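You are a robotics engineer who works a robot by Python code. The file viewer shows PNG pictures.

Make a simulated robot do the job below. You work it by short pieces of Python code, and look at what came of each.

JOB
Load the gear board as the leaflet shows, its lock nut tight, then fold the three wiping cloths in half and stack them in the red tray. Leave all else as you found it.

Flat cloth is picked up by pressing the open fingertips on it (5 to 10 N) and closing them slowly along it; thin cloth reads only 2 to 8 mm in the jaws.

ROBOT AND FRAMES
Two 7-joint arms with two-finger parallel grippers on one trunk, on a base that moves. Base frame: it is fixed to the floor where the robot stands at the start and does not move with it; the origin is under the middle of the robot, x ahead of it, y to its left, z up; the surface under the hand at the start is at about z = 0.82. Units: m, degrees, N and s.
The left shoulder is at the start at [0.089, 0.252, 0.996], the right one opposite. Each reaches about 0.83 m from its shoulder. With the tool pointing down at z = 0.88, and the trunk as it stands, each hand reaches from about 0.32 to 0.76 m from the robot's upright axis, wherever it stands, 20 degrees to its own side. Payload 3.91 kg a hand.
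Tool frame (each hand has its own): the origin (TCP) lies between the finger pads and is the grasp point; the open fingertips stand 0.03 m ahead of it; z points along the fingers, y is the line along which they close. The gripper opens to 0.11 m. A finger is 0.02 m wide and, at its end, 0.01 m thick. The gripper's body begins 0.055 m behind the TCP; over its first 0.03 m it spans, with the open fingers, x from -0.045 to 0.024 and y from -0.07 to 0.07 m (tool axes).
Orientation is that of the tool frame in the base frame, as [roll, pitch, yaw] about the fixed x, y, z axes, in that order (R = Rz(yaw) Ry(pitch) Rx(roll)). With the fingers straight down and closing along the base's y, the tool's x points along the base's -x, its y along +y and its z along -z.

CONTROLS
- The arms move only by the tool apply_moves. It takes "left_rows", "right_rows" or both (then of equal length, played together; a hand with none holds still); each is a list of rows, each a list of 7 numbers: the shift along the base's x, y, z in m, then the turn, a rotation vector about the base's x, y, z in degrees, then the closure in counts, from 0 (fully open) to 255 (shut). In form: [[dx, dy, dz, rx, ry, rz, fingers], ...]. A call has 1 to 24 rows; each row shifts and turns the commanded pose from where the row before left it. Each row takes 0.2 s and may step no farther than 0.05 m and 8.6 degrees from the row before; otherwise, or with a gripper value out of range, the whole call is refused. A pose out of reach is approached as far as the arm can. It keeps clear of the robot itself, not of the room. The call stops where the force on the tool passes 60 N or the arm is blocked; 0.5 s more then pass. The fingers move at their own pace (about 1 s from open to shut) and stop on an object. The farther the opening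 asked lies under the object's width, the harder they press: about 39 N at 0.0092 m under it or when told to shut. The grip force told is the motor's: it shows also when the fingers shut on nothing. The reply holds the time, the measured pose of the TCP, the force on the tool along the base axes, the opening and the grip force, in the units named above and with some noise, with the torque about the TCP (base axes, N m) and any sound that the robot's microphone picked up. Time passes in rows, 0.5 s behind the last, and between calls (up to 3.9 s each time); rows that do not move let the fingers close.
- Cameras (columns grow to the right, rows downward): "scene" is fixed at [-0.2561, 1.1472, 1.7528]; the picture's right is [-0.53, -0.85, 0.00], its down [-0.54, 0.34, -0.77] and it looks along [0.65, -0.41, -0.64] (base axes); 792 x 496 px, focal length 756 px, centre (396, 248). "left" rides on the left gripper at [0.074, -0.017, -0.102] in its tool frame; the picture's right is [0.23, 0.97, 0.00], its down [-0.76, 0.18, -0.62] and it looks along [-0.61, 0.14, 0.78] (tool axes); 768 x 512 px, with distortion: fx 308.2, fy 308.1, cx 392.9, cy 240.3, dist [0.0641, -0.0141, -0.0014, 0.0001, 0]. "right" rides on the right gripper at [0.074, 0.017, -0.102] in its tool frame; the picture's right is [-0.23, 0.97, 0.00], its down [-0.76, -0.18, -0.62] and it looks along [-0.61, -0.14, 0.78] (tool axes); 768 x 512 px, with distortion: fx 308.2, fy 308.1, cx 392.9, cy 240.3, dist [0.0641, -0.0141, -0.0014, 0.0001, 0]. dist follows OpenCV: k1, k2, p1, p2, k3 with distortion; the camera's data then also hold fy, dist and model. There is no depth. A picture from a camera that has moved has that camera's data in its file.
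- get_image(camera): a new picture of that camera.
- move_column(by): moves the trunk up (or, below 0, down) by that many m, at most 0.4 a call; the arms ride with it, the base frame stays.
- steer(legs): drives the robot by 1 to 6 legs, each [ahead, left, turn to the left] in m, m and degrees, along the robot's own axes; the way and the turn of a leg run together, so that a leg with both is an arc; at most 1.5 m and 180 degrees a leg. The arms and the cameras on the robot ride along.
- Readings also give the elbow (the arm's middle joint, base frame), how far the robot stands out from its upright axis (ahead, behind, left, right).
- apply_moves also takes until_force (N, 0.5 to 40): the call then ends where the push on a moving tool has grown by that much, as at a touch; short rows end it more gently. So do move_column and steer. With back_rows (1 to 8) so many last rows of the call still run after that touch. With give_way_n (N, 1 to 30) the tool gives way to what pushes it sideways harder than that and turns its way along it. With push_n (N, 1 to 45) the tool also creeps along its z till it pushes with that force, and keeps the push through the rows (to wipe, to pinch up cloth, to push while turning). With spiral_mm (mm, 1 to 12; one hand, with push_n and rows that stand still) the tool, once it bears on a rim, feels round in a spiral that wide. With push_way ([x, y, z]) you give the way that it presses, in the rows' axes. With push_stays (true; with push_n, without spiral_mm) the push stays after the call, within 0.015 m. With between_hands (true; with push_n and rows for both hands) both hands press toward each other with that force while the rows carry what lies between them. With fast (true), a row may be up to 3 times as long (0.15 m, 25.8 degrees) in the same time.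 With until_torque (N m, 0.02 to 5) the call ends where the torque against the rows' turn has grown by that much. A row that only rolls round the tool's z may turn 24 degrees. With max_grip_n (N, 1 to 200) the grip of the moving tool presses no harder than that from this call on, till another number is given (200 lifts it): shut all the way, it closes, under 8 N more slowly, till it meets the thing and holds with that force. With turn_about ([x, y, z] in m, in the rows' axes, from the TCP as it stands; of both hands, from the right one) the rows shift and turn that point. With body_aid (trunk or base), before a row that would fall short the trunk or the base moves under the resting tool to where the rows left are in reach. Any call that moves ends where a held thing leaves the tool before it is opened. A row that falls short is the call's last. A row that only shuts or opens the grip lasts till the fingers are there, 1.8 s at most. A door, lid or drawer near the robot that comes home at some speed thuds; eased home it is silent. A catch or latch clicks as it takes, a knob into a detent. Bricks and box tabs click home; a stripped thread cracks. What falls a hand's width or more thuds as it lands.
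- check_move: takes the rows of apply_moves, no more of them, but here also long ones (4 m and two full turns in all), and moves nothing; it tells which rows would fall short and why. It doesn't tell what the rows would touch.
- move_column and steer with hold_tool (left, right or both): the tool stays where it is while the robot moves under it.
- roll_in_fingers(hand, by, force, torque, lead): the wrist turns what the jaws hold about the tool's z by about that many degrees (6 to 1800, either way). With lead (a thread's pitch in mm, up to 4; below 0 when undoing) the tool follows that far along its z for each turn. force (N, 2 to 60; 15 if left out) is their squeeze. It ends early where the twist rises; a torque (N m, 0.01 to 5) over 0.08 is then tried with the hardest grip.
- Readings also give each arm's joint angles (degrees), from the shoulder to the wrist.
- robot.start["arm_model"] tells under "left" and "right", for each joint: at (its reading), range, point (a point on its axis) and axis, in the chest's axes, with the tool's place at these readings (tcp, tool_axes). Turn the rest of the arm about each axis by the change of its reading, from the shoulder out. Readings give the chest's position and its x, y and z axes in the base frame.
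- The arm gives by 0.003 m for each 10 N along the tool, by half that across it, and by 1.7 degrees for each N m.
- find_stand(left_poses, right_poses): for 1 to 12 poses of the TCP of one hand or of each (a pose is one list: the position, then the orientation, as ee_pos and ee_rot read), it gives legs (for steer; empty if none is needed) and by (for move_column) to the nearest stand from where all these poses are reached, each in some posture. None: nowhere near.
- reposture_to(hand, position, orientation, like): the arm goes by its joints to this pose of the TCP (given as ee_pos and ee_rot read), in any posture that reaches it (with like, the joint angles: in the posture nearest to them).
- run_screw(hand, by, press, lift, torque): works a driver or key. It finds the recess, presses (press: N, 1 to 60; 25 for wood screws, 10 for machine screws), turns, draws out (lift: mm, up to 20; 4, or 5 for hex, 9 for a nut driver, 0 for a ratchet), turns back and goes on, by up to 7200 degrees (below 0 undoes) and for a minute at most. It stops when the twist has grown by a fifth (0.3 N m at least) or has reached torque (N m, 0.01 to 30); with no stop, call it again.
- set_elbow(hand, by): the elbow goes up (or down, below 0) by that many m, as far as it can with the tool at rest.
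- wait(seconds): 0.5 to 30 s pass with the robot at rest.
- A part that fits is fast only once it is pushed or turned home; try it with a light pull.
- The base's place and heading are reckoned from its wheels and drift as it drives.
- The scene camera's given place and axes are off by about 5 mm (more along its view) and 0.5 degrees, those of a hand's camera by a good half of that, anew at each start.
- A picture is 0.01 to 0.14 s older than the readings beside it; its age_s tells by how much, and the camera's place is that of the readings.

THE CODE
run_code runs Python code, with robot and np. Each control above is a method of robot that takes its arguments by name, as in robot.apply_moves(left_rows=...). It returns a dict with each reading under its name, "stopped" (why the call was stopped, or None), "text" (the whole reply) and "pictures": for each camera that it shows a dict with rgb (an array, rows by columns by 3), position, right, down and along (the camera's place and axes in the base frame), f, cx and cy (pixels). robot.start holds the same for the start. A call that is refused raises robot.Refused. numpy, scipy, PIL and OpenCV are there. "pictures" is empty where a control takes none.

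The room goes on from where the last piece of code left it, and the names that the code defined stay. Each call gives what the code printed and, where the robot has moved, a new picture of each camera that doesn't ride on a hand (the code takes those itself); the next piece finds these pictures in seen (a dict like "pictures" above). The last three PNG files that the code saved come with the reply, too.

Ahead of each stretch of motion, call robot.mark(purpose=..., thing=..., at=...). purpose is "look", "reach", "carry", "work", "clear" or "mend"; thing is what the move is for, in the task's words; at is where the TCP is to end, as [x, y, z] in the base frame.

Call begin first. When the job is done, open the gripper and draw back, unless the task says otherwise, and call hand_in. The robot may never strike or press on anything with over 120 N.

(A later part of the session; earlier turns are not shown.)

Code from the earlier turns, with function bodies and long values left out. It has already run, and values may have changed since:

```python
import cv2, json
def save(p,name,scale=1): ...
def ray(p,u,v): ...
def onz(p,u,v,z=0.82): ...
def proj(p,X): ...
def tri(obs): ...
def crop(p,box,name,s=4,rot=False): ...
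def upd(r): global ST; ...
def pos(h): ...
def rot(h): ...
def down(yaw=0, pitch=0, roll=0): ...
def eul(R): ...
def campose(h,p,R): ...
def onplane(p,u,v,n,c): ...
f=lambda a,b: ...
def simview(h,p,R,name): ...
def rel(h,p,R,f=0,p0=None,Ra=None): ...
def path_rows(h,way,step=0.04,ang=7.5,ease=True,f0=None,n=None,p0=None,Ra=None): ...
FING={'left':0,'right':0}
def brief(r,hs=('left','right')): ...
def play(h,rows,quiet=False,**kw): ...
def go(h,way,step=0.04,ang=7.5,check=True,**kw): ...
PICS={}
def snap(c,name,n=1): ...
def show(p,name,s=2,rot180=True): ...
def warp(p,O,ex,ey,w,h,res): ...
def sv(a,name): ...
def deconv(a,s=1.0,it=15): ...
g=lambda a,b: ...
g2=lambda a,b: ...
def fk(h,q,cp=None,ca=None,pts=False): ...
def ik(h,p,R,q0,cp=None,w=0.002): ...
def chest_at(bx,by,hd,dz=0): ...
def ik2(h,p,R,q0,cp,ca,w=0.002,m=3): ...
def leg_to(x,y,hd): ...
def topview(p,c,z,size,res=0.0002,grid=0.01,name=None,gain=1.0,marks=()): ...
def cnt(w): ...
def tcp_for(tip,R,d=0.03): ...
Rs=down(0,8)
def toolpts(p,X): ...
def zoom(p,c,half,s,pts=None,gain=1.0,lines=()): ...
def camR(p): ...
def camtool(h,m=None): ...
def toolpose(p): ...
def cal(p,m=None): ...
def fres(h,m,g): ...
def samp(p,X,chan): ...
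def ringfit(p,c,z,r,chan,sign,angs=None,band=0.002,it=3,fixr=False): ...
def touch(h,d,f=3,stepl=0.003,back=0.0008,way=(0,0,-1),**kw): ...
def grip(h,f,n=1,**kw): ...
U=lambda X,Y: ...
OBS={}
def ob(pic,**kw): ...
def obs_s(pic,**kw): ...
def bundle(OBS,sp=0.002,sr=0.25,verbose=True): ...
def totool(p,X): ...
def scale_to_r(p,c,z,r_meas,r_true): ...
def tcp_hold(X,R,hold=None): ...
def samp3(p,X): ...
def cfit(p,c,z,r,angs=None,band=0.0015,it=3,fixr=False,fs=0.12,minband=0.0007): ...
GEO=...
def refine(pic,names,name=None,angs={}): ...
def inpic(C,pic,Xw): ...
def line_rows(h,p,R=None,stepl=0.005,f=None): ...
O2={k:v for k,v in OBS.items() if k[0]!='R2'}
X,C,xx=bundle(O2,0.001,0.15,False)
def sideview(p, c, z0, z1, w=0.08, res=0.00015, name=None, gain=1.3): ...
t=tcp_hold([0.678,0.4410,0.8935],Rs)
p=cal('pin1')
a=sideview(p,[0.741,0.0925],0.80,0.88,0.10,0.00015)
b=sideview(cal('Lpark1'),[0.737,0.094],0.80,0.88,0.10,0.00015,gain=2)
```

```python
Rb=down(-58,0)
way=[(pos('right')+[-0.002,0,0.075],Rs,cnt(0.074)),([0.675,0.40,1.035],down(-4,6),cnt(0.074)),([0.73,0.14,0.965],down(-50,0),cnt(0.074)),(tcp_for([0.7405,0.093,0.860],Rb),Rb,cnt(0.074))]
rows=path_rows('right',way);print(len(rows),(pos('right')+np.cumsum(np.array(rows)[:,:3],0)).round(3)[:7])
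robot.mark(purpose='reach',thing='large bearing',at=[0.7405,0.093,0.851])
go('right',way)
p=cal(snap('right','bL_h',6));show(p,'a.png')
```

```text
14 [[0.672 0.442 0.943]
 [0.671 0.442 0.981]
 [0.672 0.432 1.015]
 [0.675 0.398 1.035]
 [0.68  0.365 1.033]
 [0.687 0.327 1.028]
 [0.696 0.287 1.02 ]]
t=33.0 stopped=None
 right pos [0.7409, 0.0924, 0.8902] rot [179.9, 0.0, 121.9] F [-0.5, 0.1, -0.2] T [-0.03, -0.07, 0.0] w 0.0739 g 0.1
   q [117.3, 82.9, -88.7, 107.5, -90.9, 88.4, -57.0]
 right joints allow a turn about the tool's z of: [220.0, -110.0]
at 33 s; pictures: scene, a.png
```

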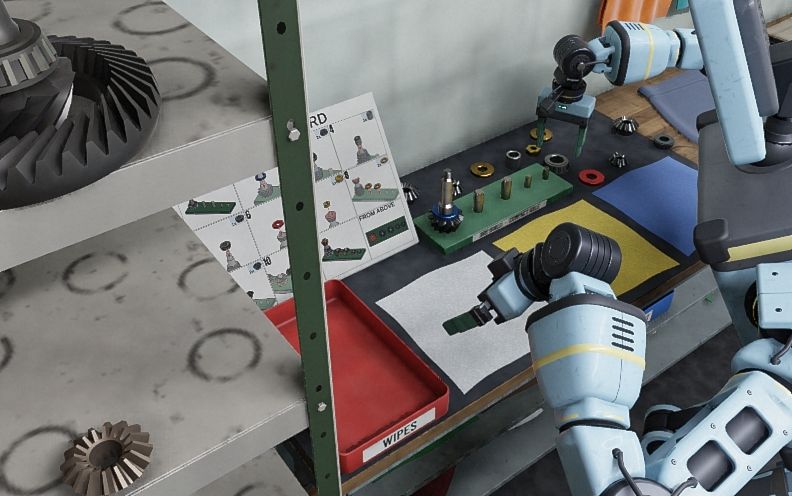

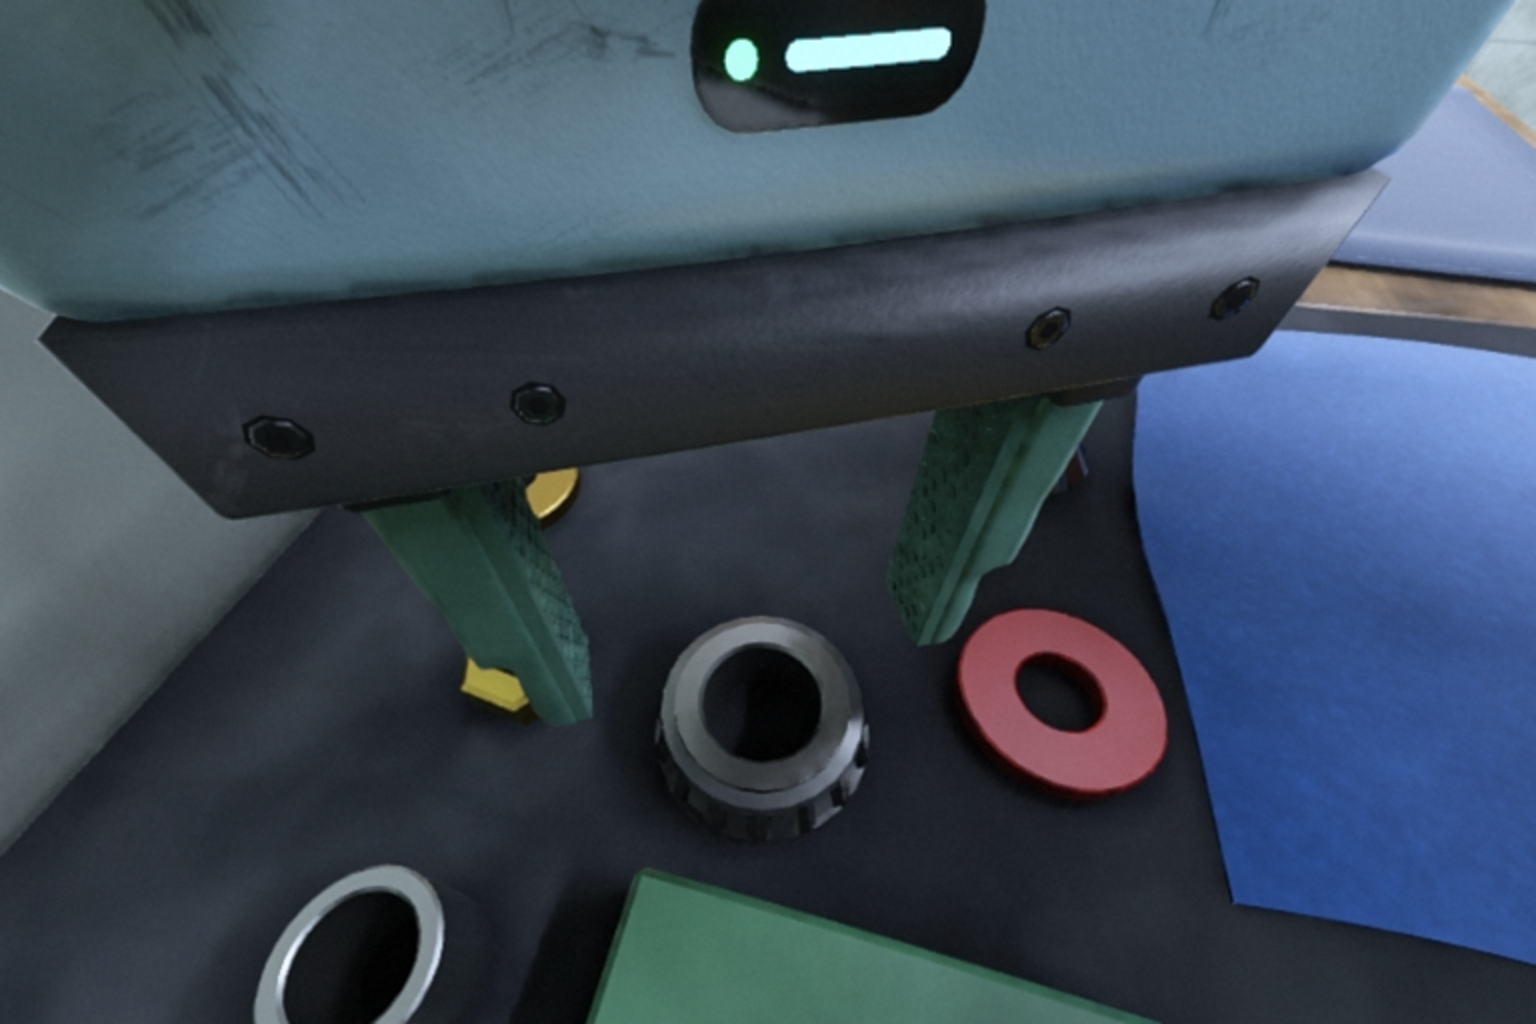

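```python
ob('bL_h',bearL=(763,702),red=(1062,691),spacer=(349,965),bBR=(640,868),bc=(1234,903))
refine('bL_h',['bearL','red'],'b.png')
p=cal('bL_h')
for z in (0.838,0.841,0.844):
    c=onz(p,*OBS[('bL_h','bearL')],z);print(z,cfit(p,c,z,0.0158),cfit(p,c,z,0.023,np.arange(60,180,3),band=0.001))
O2={k:v for k,v in OBS.items() if k[0]!='R2'}
X,C,xx=bundle(O2,0.001,0.15,False);print(xx[:7])
for n in ['bearL','red','spacer','bBR','bc','nut']: print(n,inpic(C,'bL_h',X[n]),X[n])
c=onz(p,*OBS[('bL_h','bearL')],0.841)
topview(p,c,0.822,0.14,0.00016,0.01,'a.png',1.8,[(c[0],c[1],0.030)])
```

```text
bL_h bearL [0.7356 0.0971 0.0153 0.0002]
bL_h red [0.6591 0.0605 0.0265 0.0001]
0.838 [0.736  0.0958 0.0157 0.0001] [0.7353 0.097  0.0218 0.0001]
0.841 [0.7356 0.0971 0.0154 0.0001] [0.7349 0.0984 0.0213 0.0001]
0.844 [0.7352 0.0984 0.0151 0.0001] [ 2.6693 -4.2042  4.734   0.    ]
[-0.0035 -0.0005  0.0007 -0.2184  0.5343  0.3158  0.0013]
bearL [0.7356 0.0973 0.8408] [0.7366 0.0964 0.8416]
red [0.6593 0.0611 0.8275] [0.6602 0.0606 0.8281]
spacer [0.7924 0.1735 0.8481] [0.7936 0.1723 0.8497]
bBR [0.7491 0.1414 0.8396] [0.7502 0.1405 0.8409]
bc [0.6191 0.0995 0.8212] [0.62   0.0992 0.8223]
nut [0.8064 0.1014 0.8339] [0.8074 0.1004 0.8346]
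at 33 s; pictures: b.png, a.png
```

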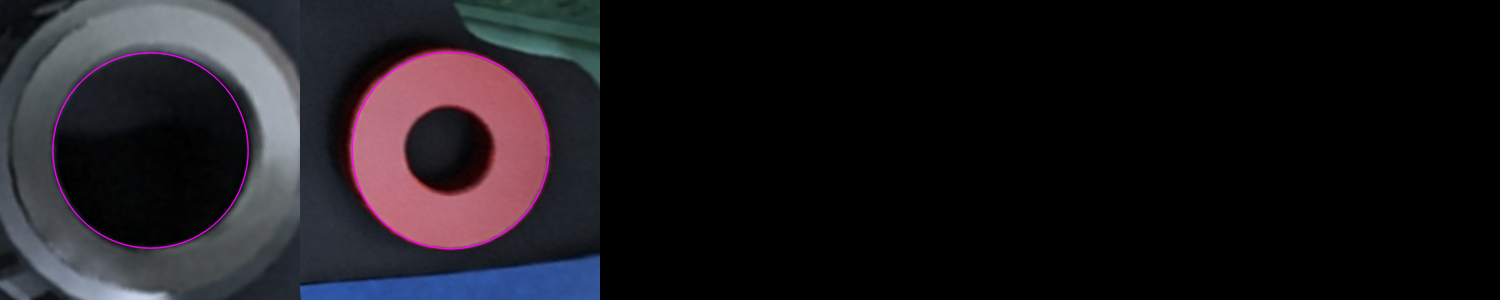

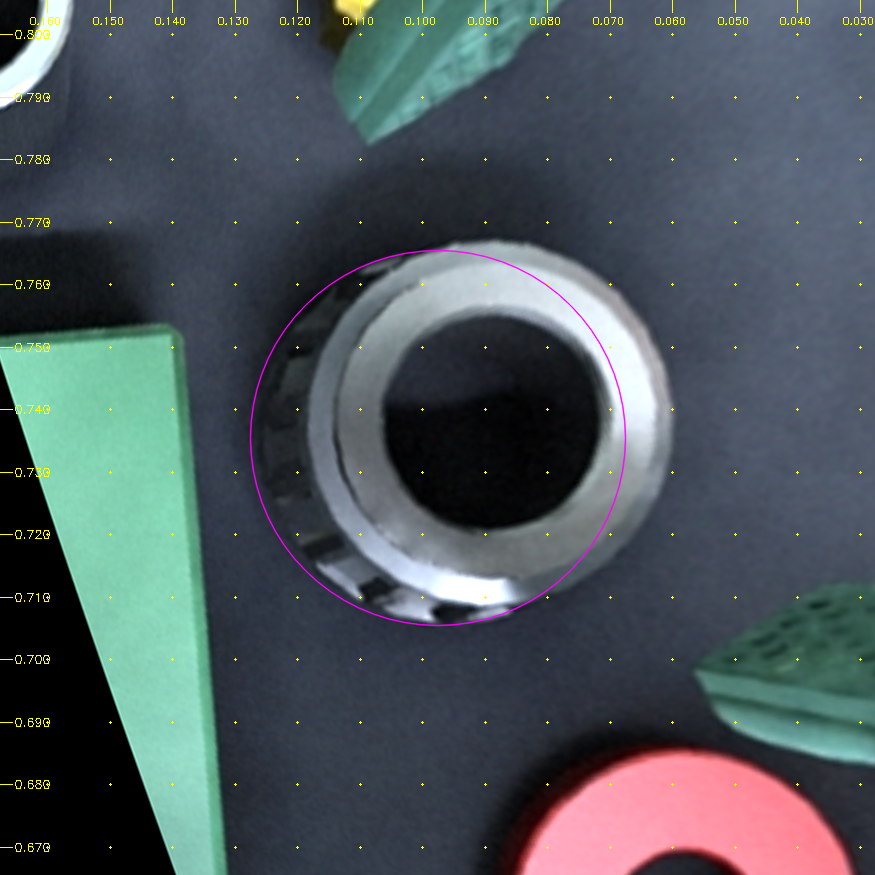

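```python
def descend(h,tip,R,w=None,f=3,back=0.0008,first=None,stepl=0.005):
    """one guarded move: centre in the first part, then straight down; eases off if it touches"""
    t=tcp_for(tip,R);p0=pos(h);dz=p0[2]-t[2];n=int(np.ceil(dz/stepl));k=max(1,int(n*0.45)) if first is None else first
    rv=(R*rot(h).inv()).as_rotvec(degrees=True);rows=[];c=FING[h] if w is None else cnt(w)
    for i in range(n):
        s=1/k if i<k else 0
        rows.append([float(x) for x in [(t[0]-p0[0])*s,(t[1]-p0[1])*s,-dz/n]+list(rv*s)+[c]])
    if back:
        rows.append([0,0,back,0,0,0,c]);rows[-2][2]-=back
        return play(h,rows,until_force=f,back_rows=1)
    return play(h,rows,until_force=f)
descend('right',[0.7356,0.0972,0.8212],Rb,0.070)
snap('right','bL_t',3)
grip('right',cnt(0.044))
p=cal(snap('right','bL_g',6));show(p,'a.png')
```

```text
t=35.2 stopped=None
 right pos [0.7355, 0.0972, 0.851] rot [179.9, 0.1, 121.9] F [-0.2, 0.2, 0.2] T [-0.02, -0.03, 0.0] w 0.0699 g 0.1
   q [112.8, 82.1, -90.5, 107.9, -93.6, 82.7, -55.6]
 right joints allow a turn about the tool's z of: [220.0, -110.0]
t=35.8 stopped=None
 right pos [0.7356, 0.0972, 0.851] rot [179.9, 0.1, 121.9] F [0.2, 0.3, -0.1] T [0.02, -0.04, 0.01] w 0.0589 g 39.0
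   q [112.8, 82.1, -90.5, 107.9, -93.6, 82.7, -55.6]
 right joints allow a turn about the tool's z of: [220.0, -110.0]
at 36 s; pictures: scene, a.png
```

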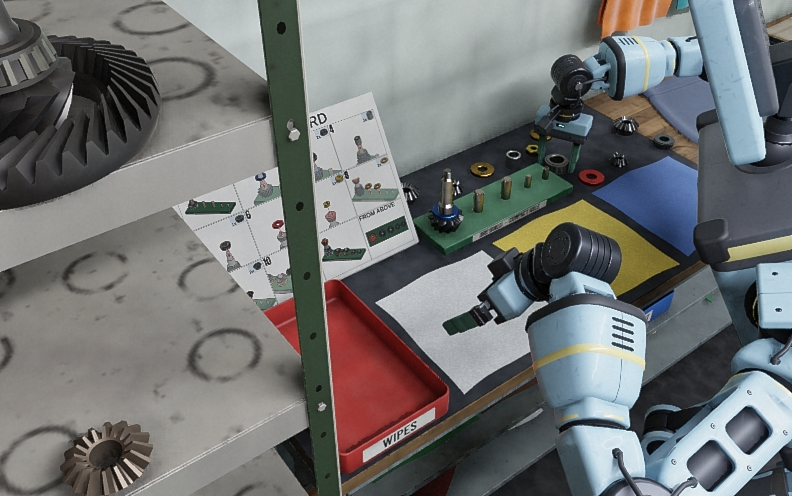

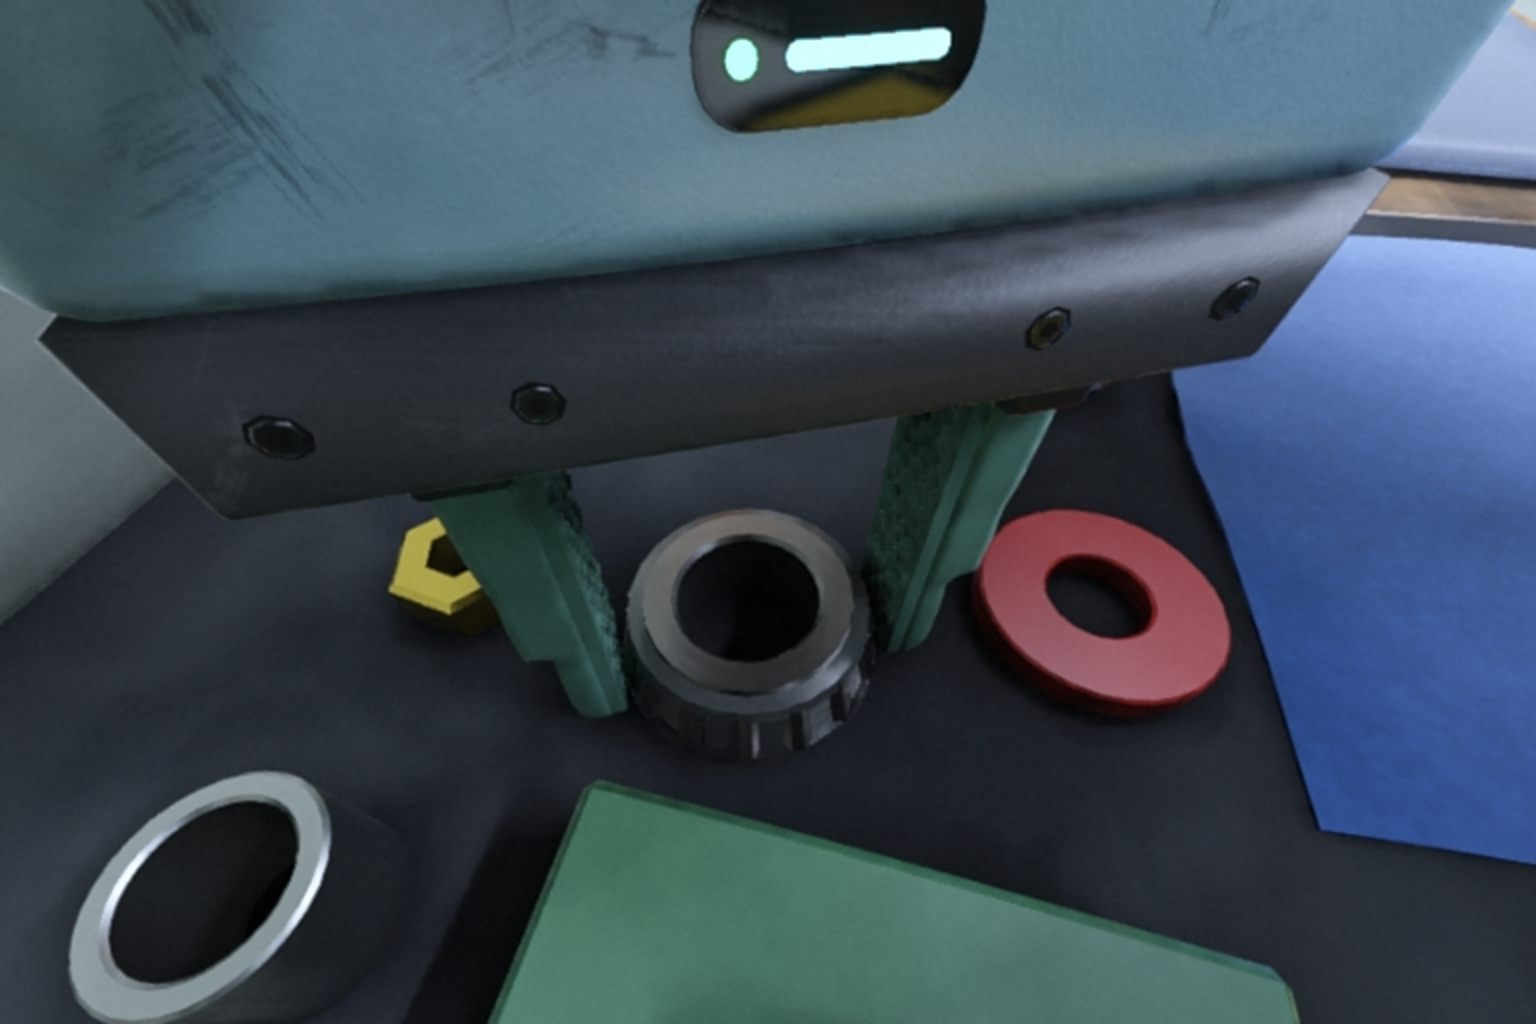

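```python
F=FING['right'];Rv=down(0,0)
p=cal('bL_g');c=onz(p,*U(749,597),0.841);f_=cfit(p,c,0.841,0.0154);print(f_,totool(p,np.r_[f_[:2],0.841]))
HOLD=totool(p,np.r_[f_[:2],0.841])
way=[(pos('right')+[0,0.002,0.05],Rb,F),([0.715,0.20,0.975],down(-40),F),([0.683,0.38,1.017],down(-6),F),([0.6785+HOLD[0],0.441,1.013],Rv,F)]
robot.mark(purpose='carry',thing='large bearing',at=[0.6785,0.441,0.919])
go('right',way)
p=cal(snap('right','pin6',8));show(p,'a.png')
```

```text
[0.7355 0.0971 0.0155 0.0001] [0.     0.0006 0.01  ]
t=38.6 stopped=None
 right pos [0.6782, 0.4409, 1.0126] rot [-179.8, -0.3, 180.0] F [-0.2, 0.2, -2.0] T [-0.05, -0.04, -0.01] w 0.0589 g 39.0
   q [129.3, 25.1, -85.3, 70.1, -84.9, 100.9, -93.9]
 right joints allow a turn about the tool's z of: [270.0, -70.0]
at 39 s; pictures: scene, a.png
```

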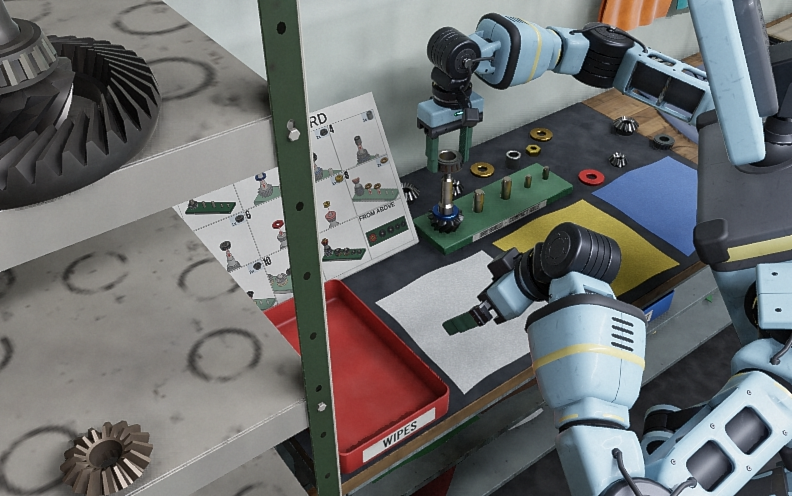

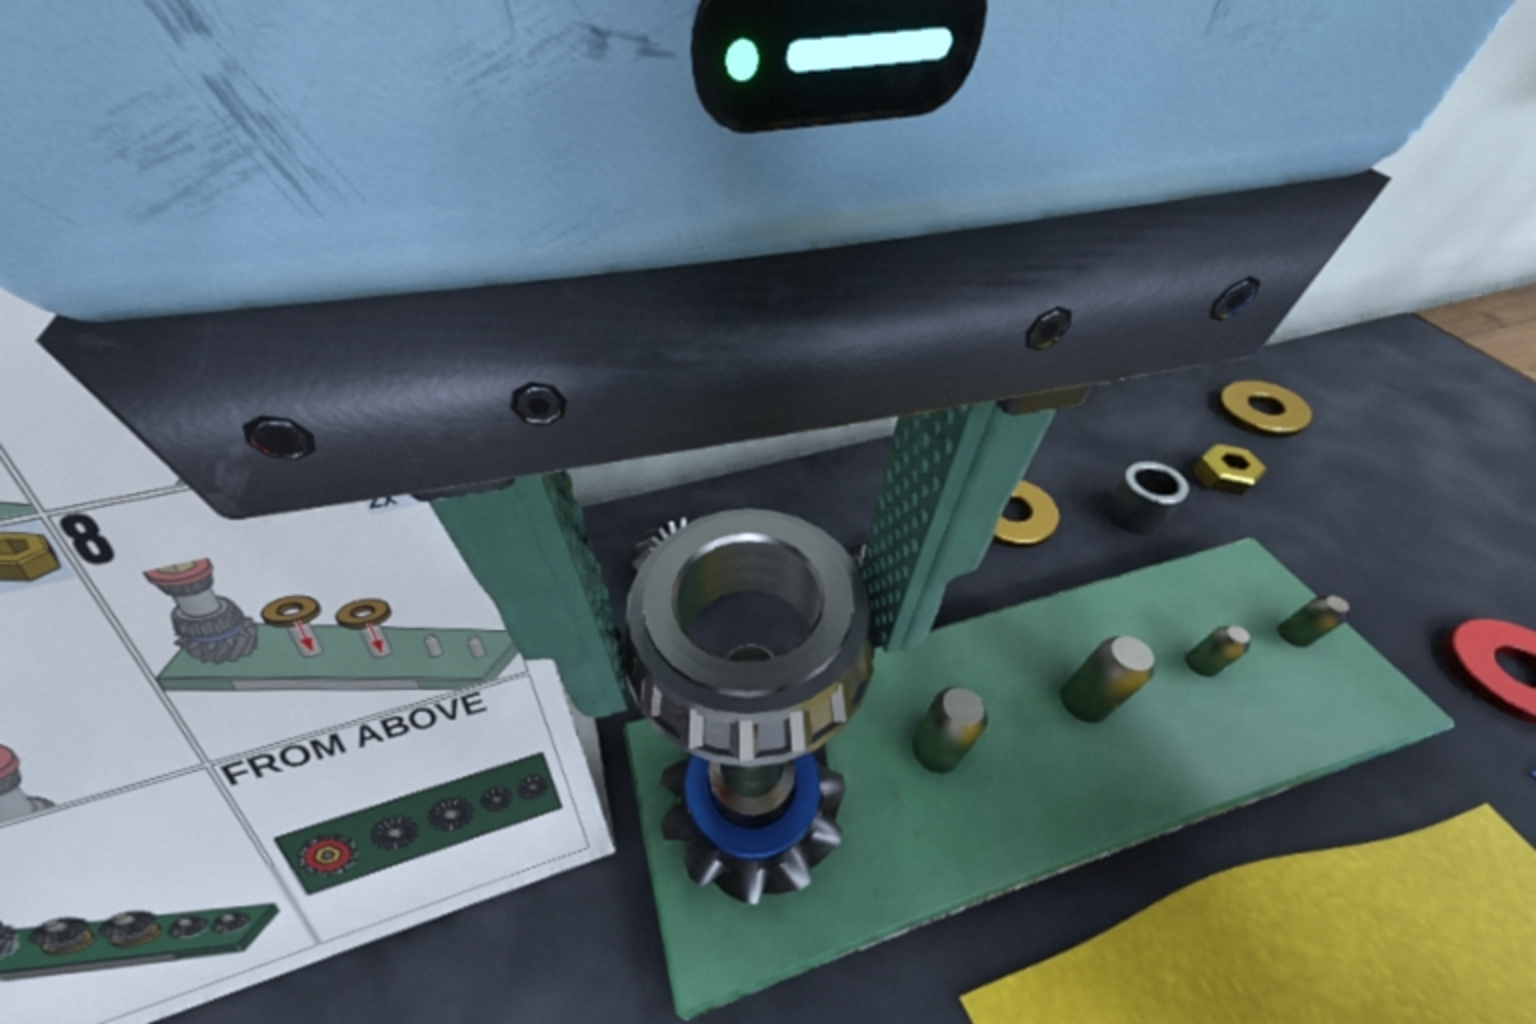

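```python
def auto(pic,names,name=None):
    p=cal(pic)
    for n in names: OBS[(pic,n)]=tuple(proj(p,X[n])[0])
ob('pin6',p1=(963,707),p2=(1131,654),p3=(1238,636),p4=(1338,605),gold2=(1266,404),nut=(1235,461),spacer=(1156,481),bBR=(1251,537),bFR=(1454,724),lBR=(613,852),matc=(1415,313),yc=(1487,803),yc2=(960,998),bBL=(625,728),bFL=(681,1018))
refine('pin6',['p1','p2','p3','p4','gold2','spacer'])
ob('pin5',p1=(1057,562),p2=(1290,498),p3=(1426,495),gold2=(1364,318),nut=(1346,362),spacer=(1255,375),lBR=(568,806),yc2=(1090,1016),bBR=(1397,428))
refine('pin5',['p1','p2','p3','gold2','spacer'])
ob('pin3',yc2=(1098,1023))
del OBS[('pin3','yc2')]
ob('bL_g',bearL=(749,597),red=(1102,598),spacer=(201,900),bc=(1321,829),bBR=(594,779))
GEO['red']=(0.827,0.0266);GEO['bearL']=(0.841,0.0155)
refine('bL_g',['bearL','red'])
p=cal('bL_g');f_=cfit(p,onz(p,*OBS[('bL_g','spacer')],0.848),0.848,0.0157,band=0.002);print(f_);OBS[('bL_g','spacer')]=tuple(proj(p,np.r_[f_[:2],0.848])[0])
del OBS[('bL_h','spacer')]
SKIP=('R2','S1','Lpark1','Lpark2')
def runba(v=False,sp=0.0008,sr=0.15):
    global X,C,xx
    O2={k:v_ for k,v_ in OBS.items() if k[0] not in SKIP}
    X_,C,xx=bundle(O2,sp,sr,v);X.update(X_);print('mount',xx[:7])
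runba(True)
def intool(pic,Xw):
    """BA point in the tool frame of that picture, by the BA's mount"""
    a=C[pic];c=camtool('right',xx[:6]);return c['position']+camR(c)@camR(a).T@(np.array(Xw)-a['position'])
def told(pic,Xw):
    t,R=toolpose(PICS[pic]);return t+R.apply(intool(pic,Xw))
print('bearing in hand',intool('bL_g',X['bearL']))
for a in ['pin2','pin3','pin5','pin6']: print(a,told(a,X['pin']),told(a,X['pin']-[0,0,0.08]))
print('shim',intool('shim_l',X['shim']),told('shim_l',X['shim']))
```

```text
pin6 p1 [0.6852 0.3541 0.0076 0.0001]
pin6 p2 [0.6916 0.2777 0.0077 0.0001]
pin6 p3 [0.6967 0.2134 0.0041 0.0001]
pin6 p4 [0.7012 0.1598 0.0042 0.0001]
pin6 gold2 [0.8669 0.0259 0.026  0.0001]
pin6 spacer [0.8027 0.1659 0.0162 0.0002]
pin5 p1 [0.6863 0.3538 0.0077 0.0001]
pin5 p2 [0.6928 0.2761 0.0076 0.0002]
pin5 p3 [0.6984 0.2103 0.0041 0.0002]
pin5 gold2 [0.872  0.0186 0.0266 0.0001]
pin5 spacer [0.8036 0.1656 0.0164 0.0002]
bL_g bearL [0.7361 0.0969 0.0159 0.0001]
bL_g red [0.6594 0.0604 0.0267 0.0001]
[0.7926 0.1731 0.0159 0.0001]
mount R [-0.0036 -0.0005 -0.0003 -0.2648  0.7119  0.3614  0.0016] L [-0.  0.  0. -0. -0. -0.] cost 56.40678576879847
bL_g [ 0.0004  0.      0.0008 -0.0157  0.0223  0.0191]
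bL_h [ 0.0006 -0.0006  0.0005 -0.067  -0.0368  0.0575]
pin1 [ 0.      0.0003 -0.0002  0.1723 -0.1233 -0.2118]
pin2 [-0.      0.0001 -0.0005  0.0802  0.1555 -0.0902]
pin3 [-0.0006 -0.0001 -0.0002  0.117   0.1668 -0.1346]
pin5 [-0.0015  0.0002  0.0001  0.0541  0.1795 -0.0756]
pin6 [-0.0001 -0.0003 -0.0012  0.0919  0.0334 -0.1466]
shim_h [ 0.0006  0.0002  0.0003  0.0168 -0.0968  0.0706]
shim_l [ 0.0003  0.0002  0.0004 -0.0061 -0.0487 -0.0155]
bBL [0.7166 0.4858 0.856 ]
bBR [0.7497 0.1414 0.8421]
bFR [0.6428 0.1339 0.8417]
bc [0.62   0.1004 0.8237]
bearL [0.7361 0.0977 0.8433]
gold1 [0.8091 0.2448 0.8296]
gold2 [0.8543 0.0369 0.8291]
lBR [0.6785 0.4998 0.823 ]
matc [ 0.924  -0.1538  0.8217]
nut [0.8063 0.1026 0.8364]
p1 [0.6813 0.3564 0.8885]
p2 [0.6865 0.282  0.8891]
p3 [0.6906 0.2196 0.8718]
p4 [0.6948 0.1671 0.871 ]
pin [0.6761 0.4415 0.972 ]
red [0.6599 0.0616 0.8292]
shim [ 0.8645 -0.113   0.8357]
spacer [0.7936 0.1728 0.8499]
yc [0.6133 0.1335 0.826 ]
yc2 [0.5995 0.3782 0.8195]
mount [-0.0036 -0.0005 -0.0003 -0.2648  0.7119  0.3614  0.0016]
bearing in hand [0.0004 0.0011 0.0085]
pin2 [0.6765 0.4414 0.9728] [0.6767 0.4413 0.8928]
pin3 [0.6769 0.4416 0.9725] [0.6772 0.4414 0.8925]
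pin5 [0.6778 0.4414 0.9722] [0.6781 0.4413 0.8922]
pin6 [0.6764 0.4417 0.9732] [0.6764 0.4416 0.8932]
shim [0.0073 0.0005 0.025 ] [ 0.8641 -0.1131  0.8353]
at 39 s; pictures: none, as the robot has not moved
```

```python
r=play('right',line_rows('right',[0.6787,0.4410,0.9185],Rv,0.005),until_force=6)
p=cal(snap('right','pin7',6));show(p,'a.png')
```

```text
t=43.0 stopped=stopped in row 19 (right hand): the force on the tool changed by as much as was asked; the commanded pose now lies on the row's line, as far along as the tool got
 right pos [0.6776, 0.4409, 0.9235] rot [-179.6, -0.3, -179.9] F [-3.6, -0.9, -4.6] T [-0.06, 0.09, 0.0] w 0.0589 g 39.0
   q [121.4, 26.7, -87.8, 73.8, -89.6, 93.2, -92.8]
 right joints allow a turn about the tool's z of: [260.0, -80.0] | stopped in row 19 (right hand): the force on the tool changed by as much as was asked; the commanded pose now lies on the row's line, as far along as the tool got
at 43 s; pictures: scene, a.png
```

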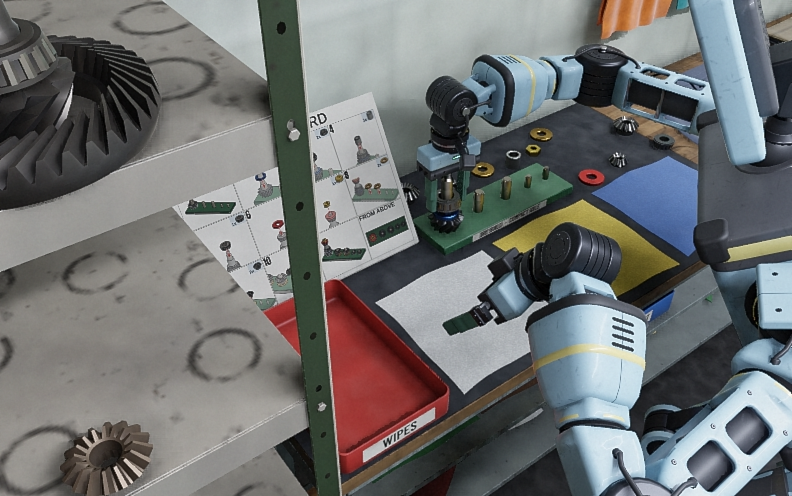

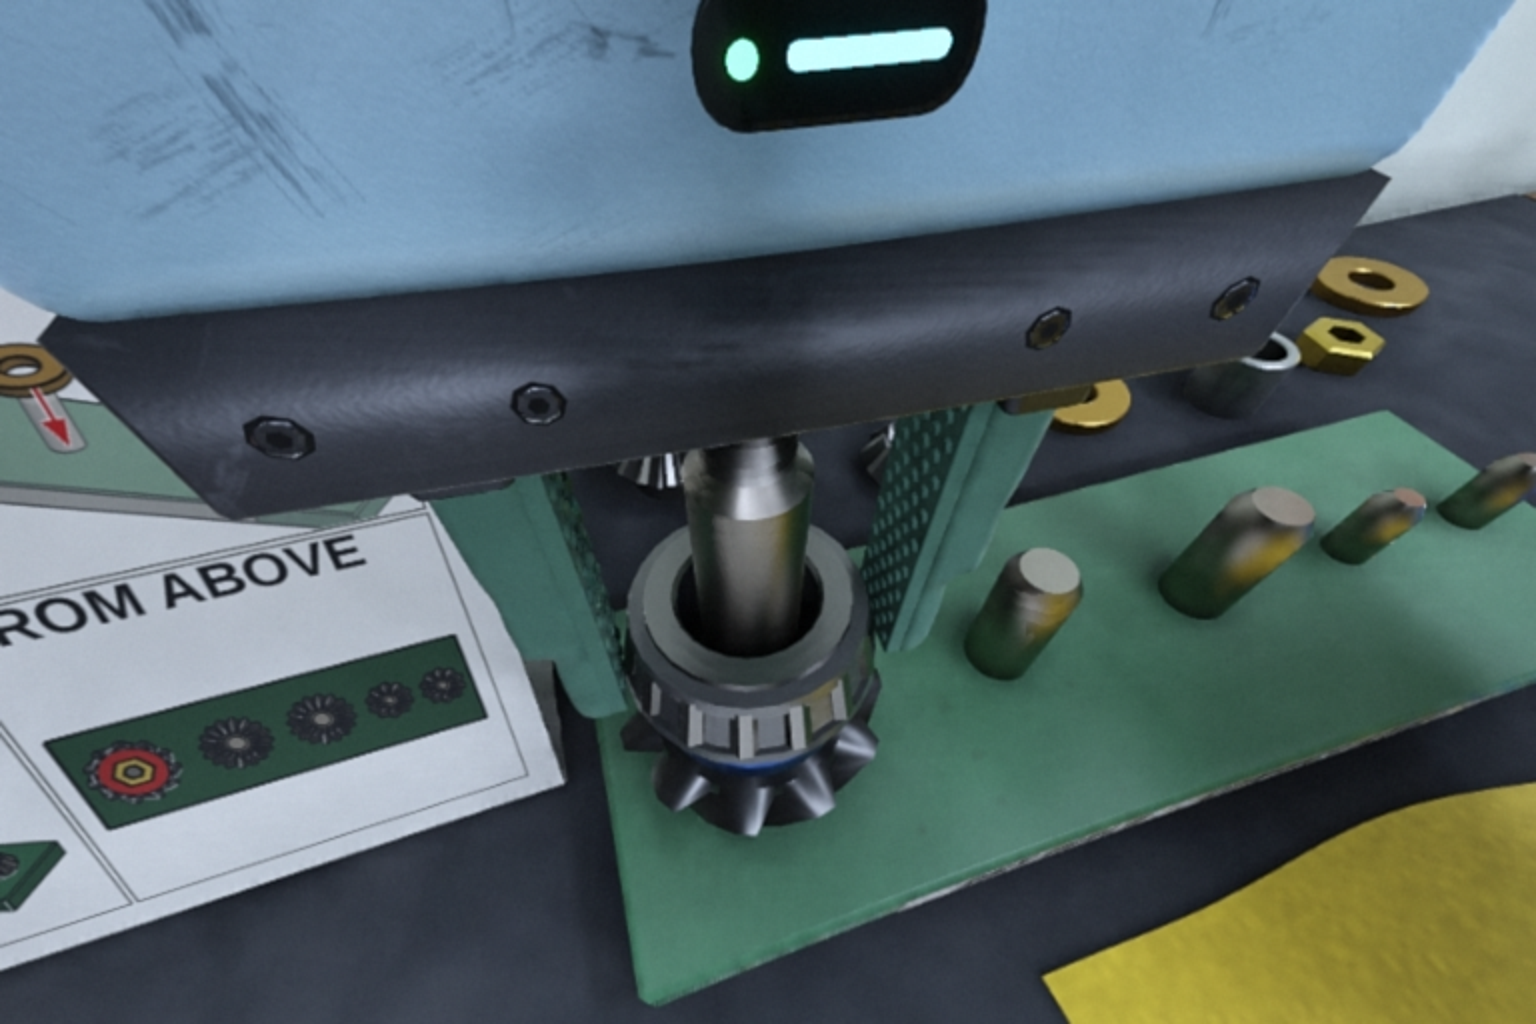

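```python
F=FING['right']
r=play('right',[[-0.0012,-0.0002,-0.001,0,0,0,F],[-0.0006,0,-0.002,0,0,0,F],[0,0,-0.002,0,0,0,F]],until_force=8)
p=cal(snap('right','pin8',4));show(p,'a.png')
```

```text
t=44.1 stopped=None
 right pos [0.6766, 0.441, 0.9218] rot [-180.0, 0.2, -179.9] F [-1.0, 0.4, 1.1] T [-0.05, 0.05, 0.0] w 0.0589 g 39.0
   q [121.2, 27.1, -87.8, 74.7, -90.2, 92.6, -92.2]
 right joints allow a turn about the tool's z of: [260.0, -80.0]
at 44 s; pictures: scene, a.png
```

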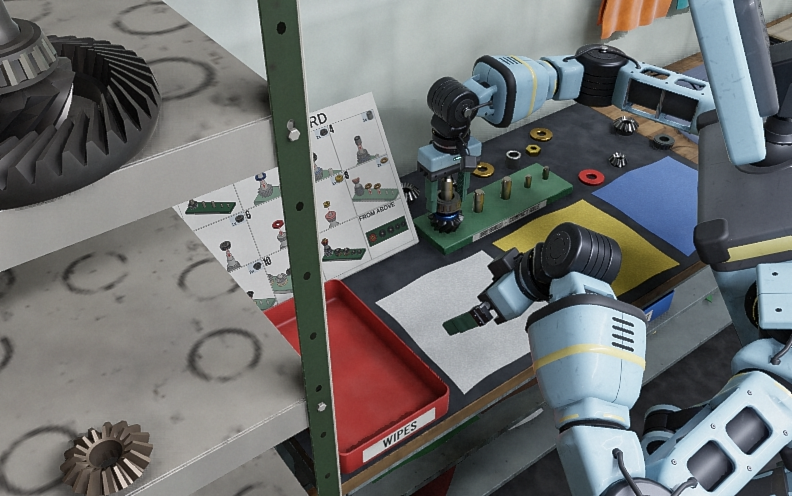

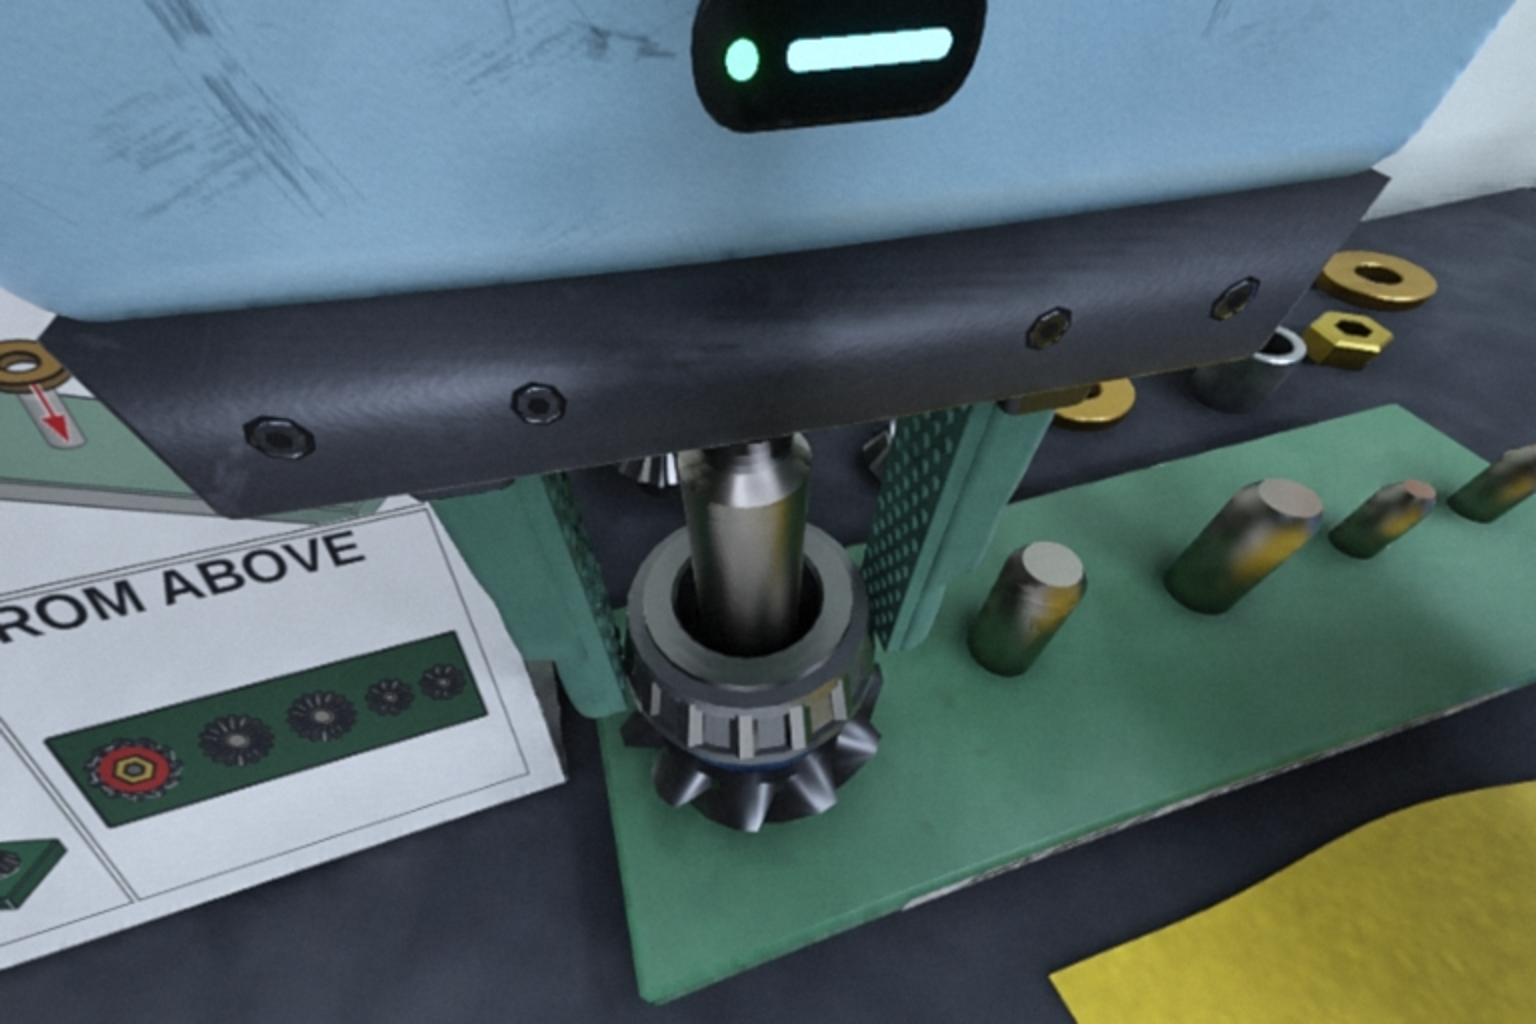

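```python
robot.mark(purpose='clear',thing='large bearing',at=[0.677,0.441,1.02])
grip('right',cnt(0.072))
p=cal(snap('right','pin9',6));show(p,'a.png')
```

```text
t=44.8 stopped=None
 right pos [0.6768, 0.4408, 0.9205] rot [-180.0, 0.2, -179.9] F [-0.1, 0.1, 0.0] T [-0.02, -0.02, 0.0] w 0.0719 g 0.1
   q [121.1, 27.1, -87.9, 74.8, -90.2, 92.5, -92.2]
 right joints allow a turn about the tool's z of: [260.0, -80.0]
at 45 s; pictures: scene, a.png
```

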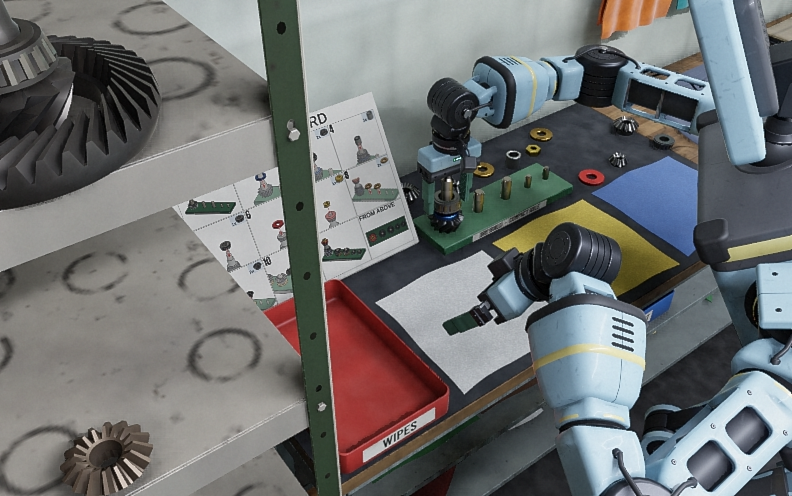

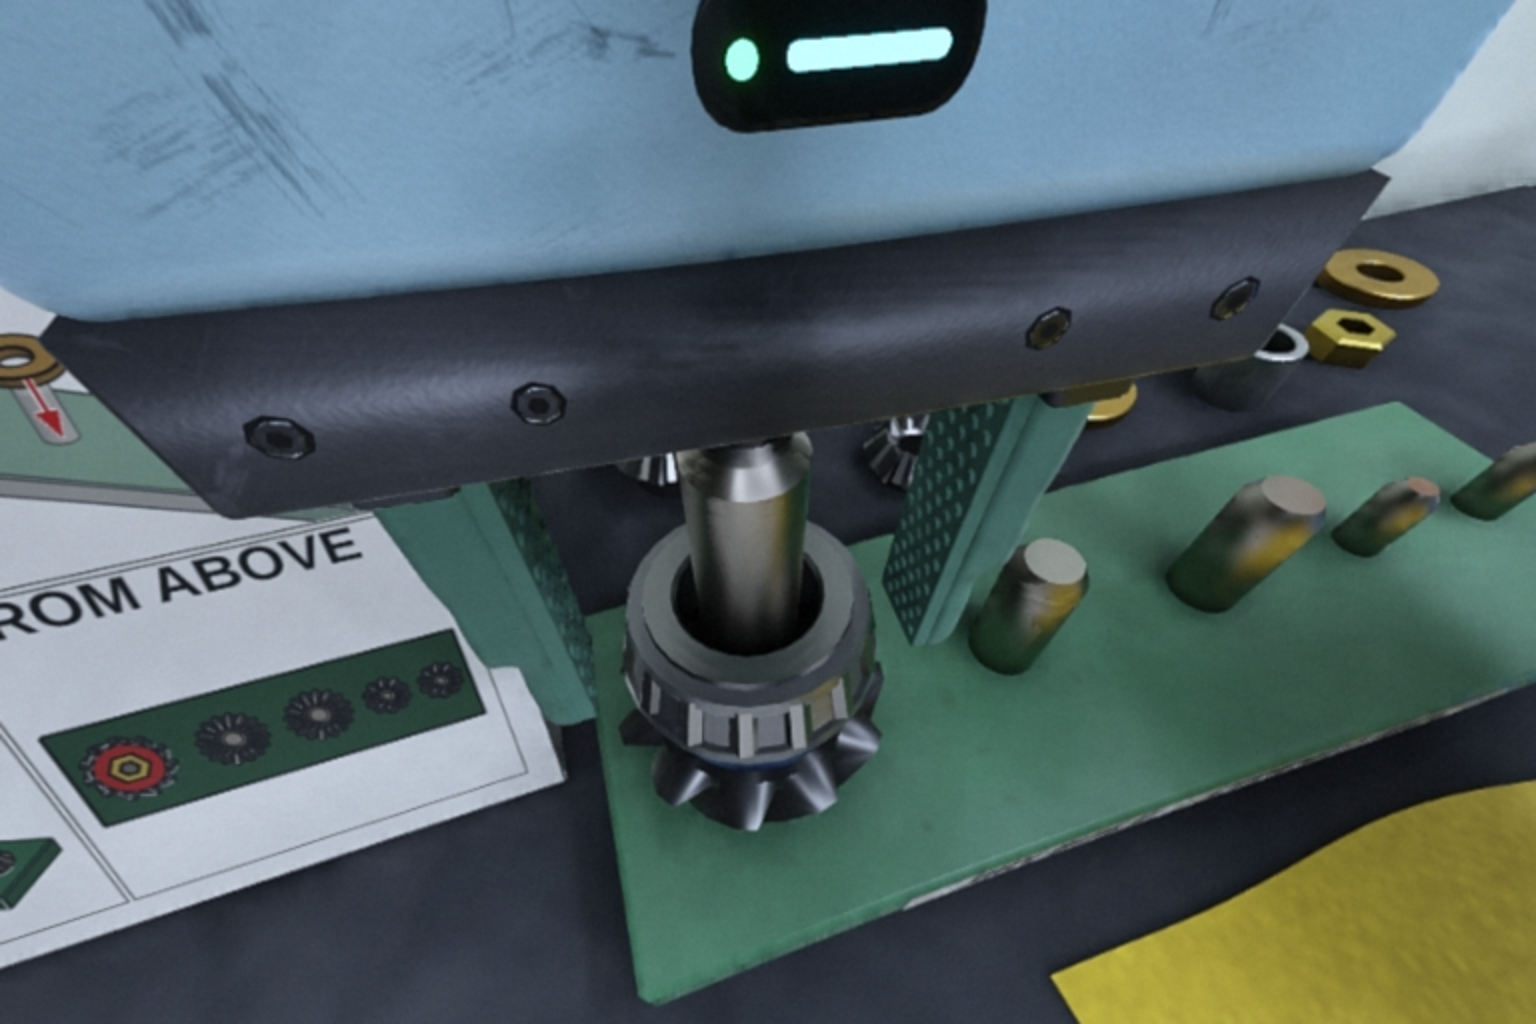

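```python
def circ3(c,n,r,angs):
    n=np.array(n,float)/np.linalg.norm(n);a=np.cross([0,1,0],n);a/=np.linalg.norm(a);b=np.cross(n,a);t=np.radians(angs)
    return np.array(c)+r*(np.cos(t)[:,None]*a+np.sin(t)[:,None]*b)
a=zoom(PICS['pin6'],(393,195),(80,90),5,gain=1.5);b=zoom(PICS['pin9'],(393,195),(80,90),5,gain=1.5)
im=np.concatenate([a[::-1,::-1],b[::-1,::-1]],1).copy()
for v in range(0,900,50): cv2.line(im,(780,v),(820,v),(255,255,0),1)
sv(im,'a.png')
L=cal(snap('left','Lb1',12));L['avg']=deconv(L['avg'],1.0,10)
c=tri([(cal('Lpark2'),*OBS[('Lpark2','pin')]),(cal('Lpark1'),*OBS[('Lpark1','pin')])])[0];print(c)
sv(np.concatenate([sideview(cal('Lpark2'),c,0.82,0.99,0.1,0.0002,gain=2),sideview(L,c,0.82,0.99,0.1,0.0002,gain=2),sideview(snap('scene','Sx',12),X['pin']+[0.008,0,0],0.82,0.99,0.1,0.0002,gain=1.5)],1),'b.png')
```

```text
[0.6866 0.4447 0.96  ]
at 45 s; pictures: a.png, b.png
```

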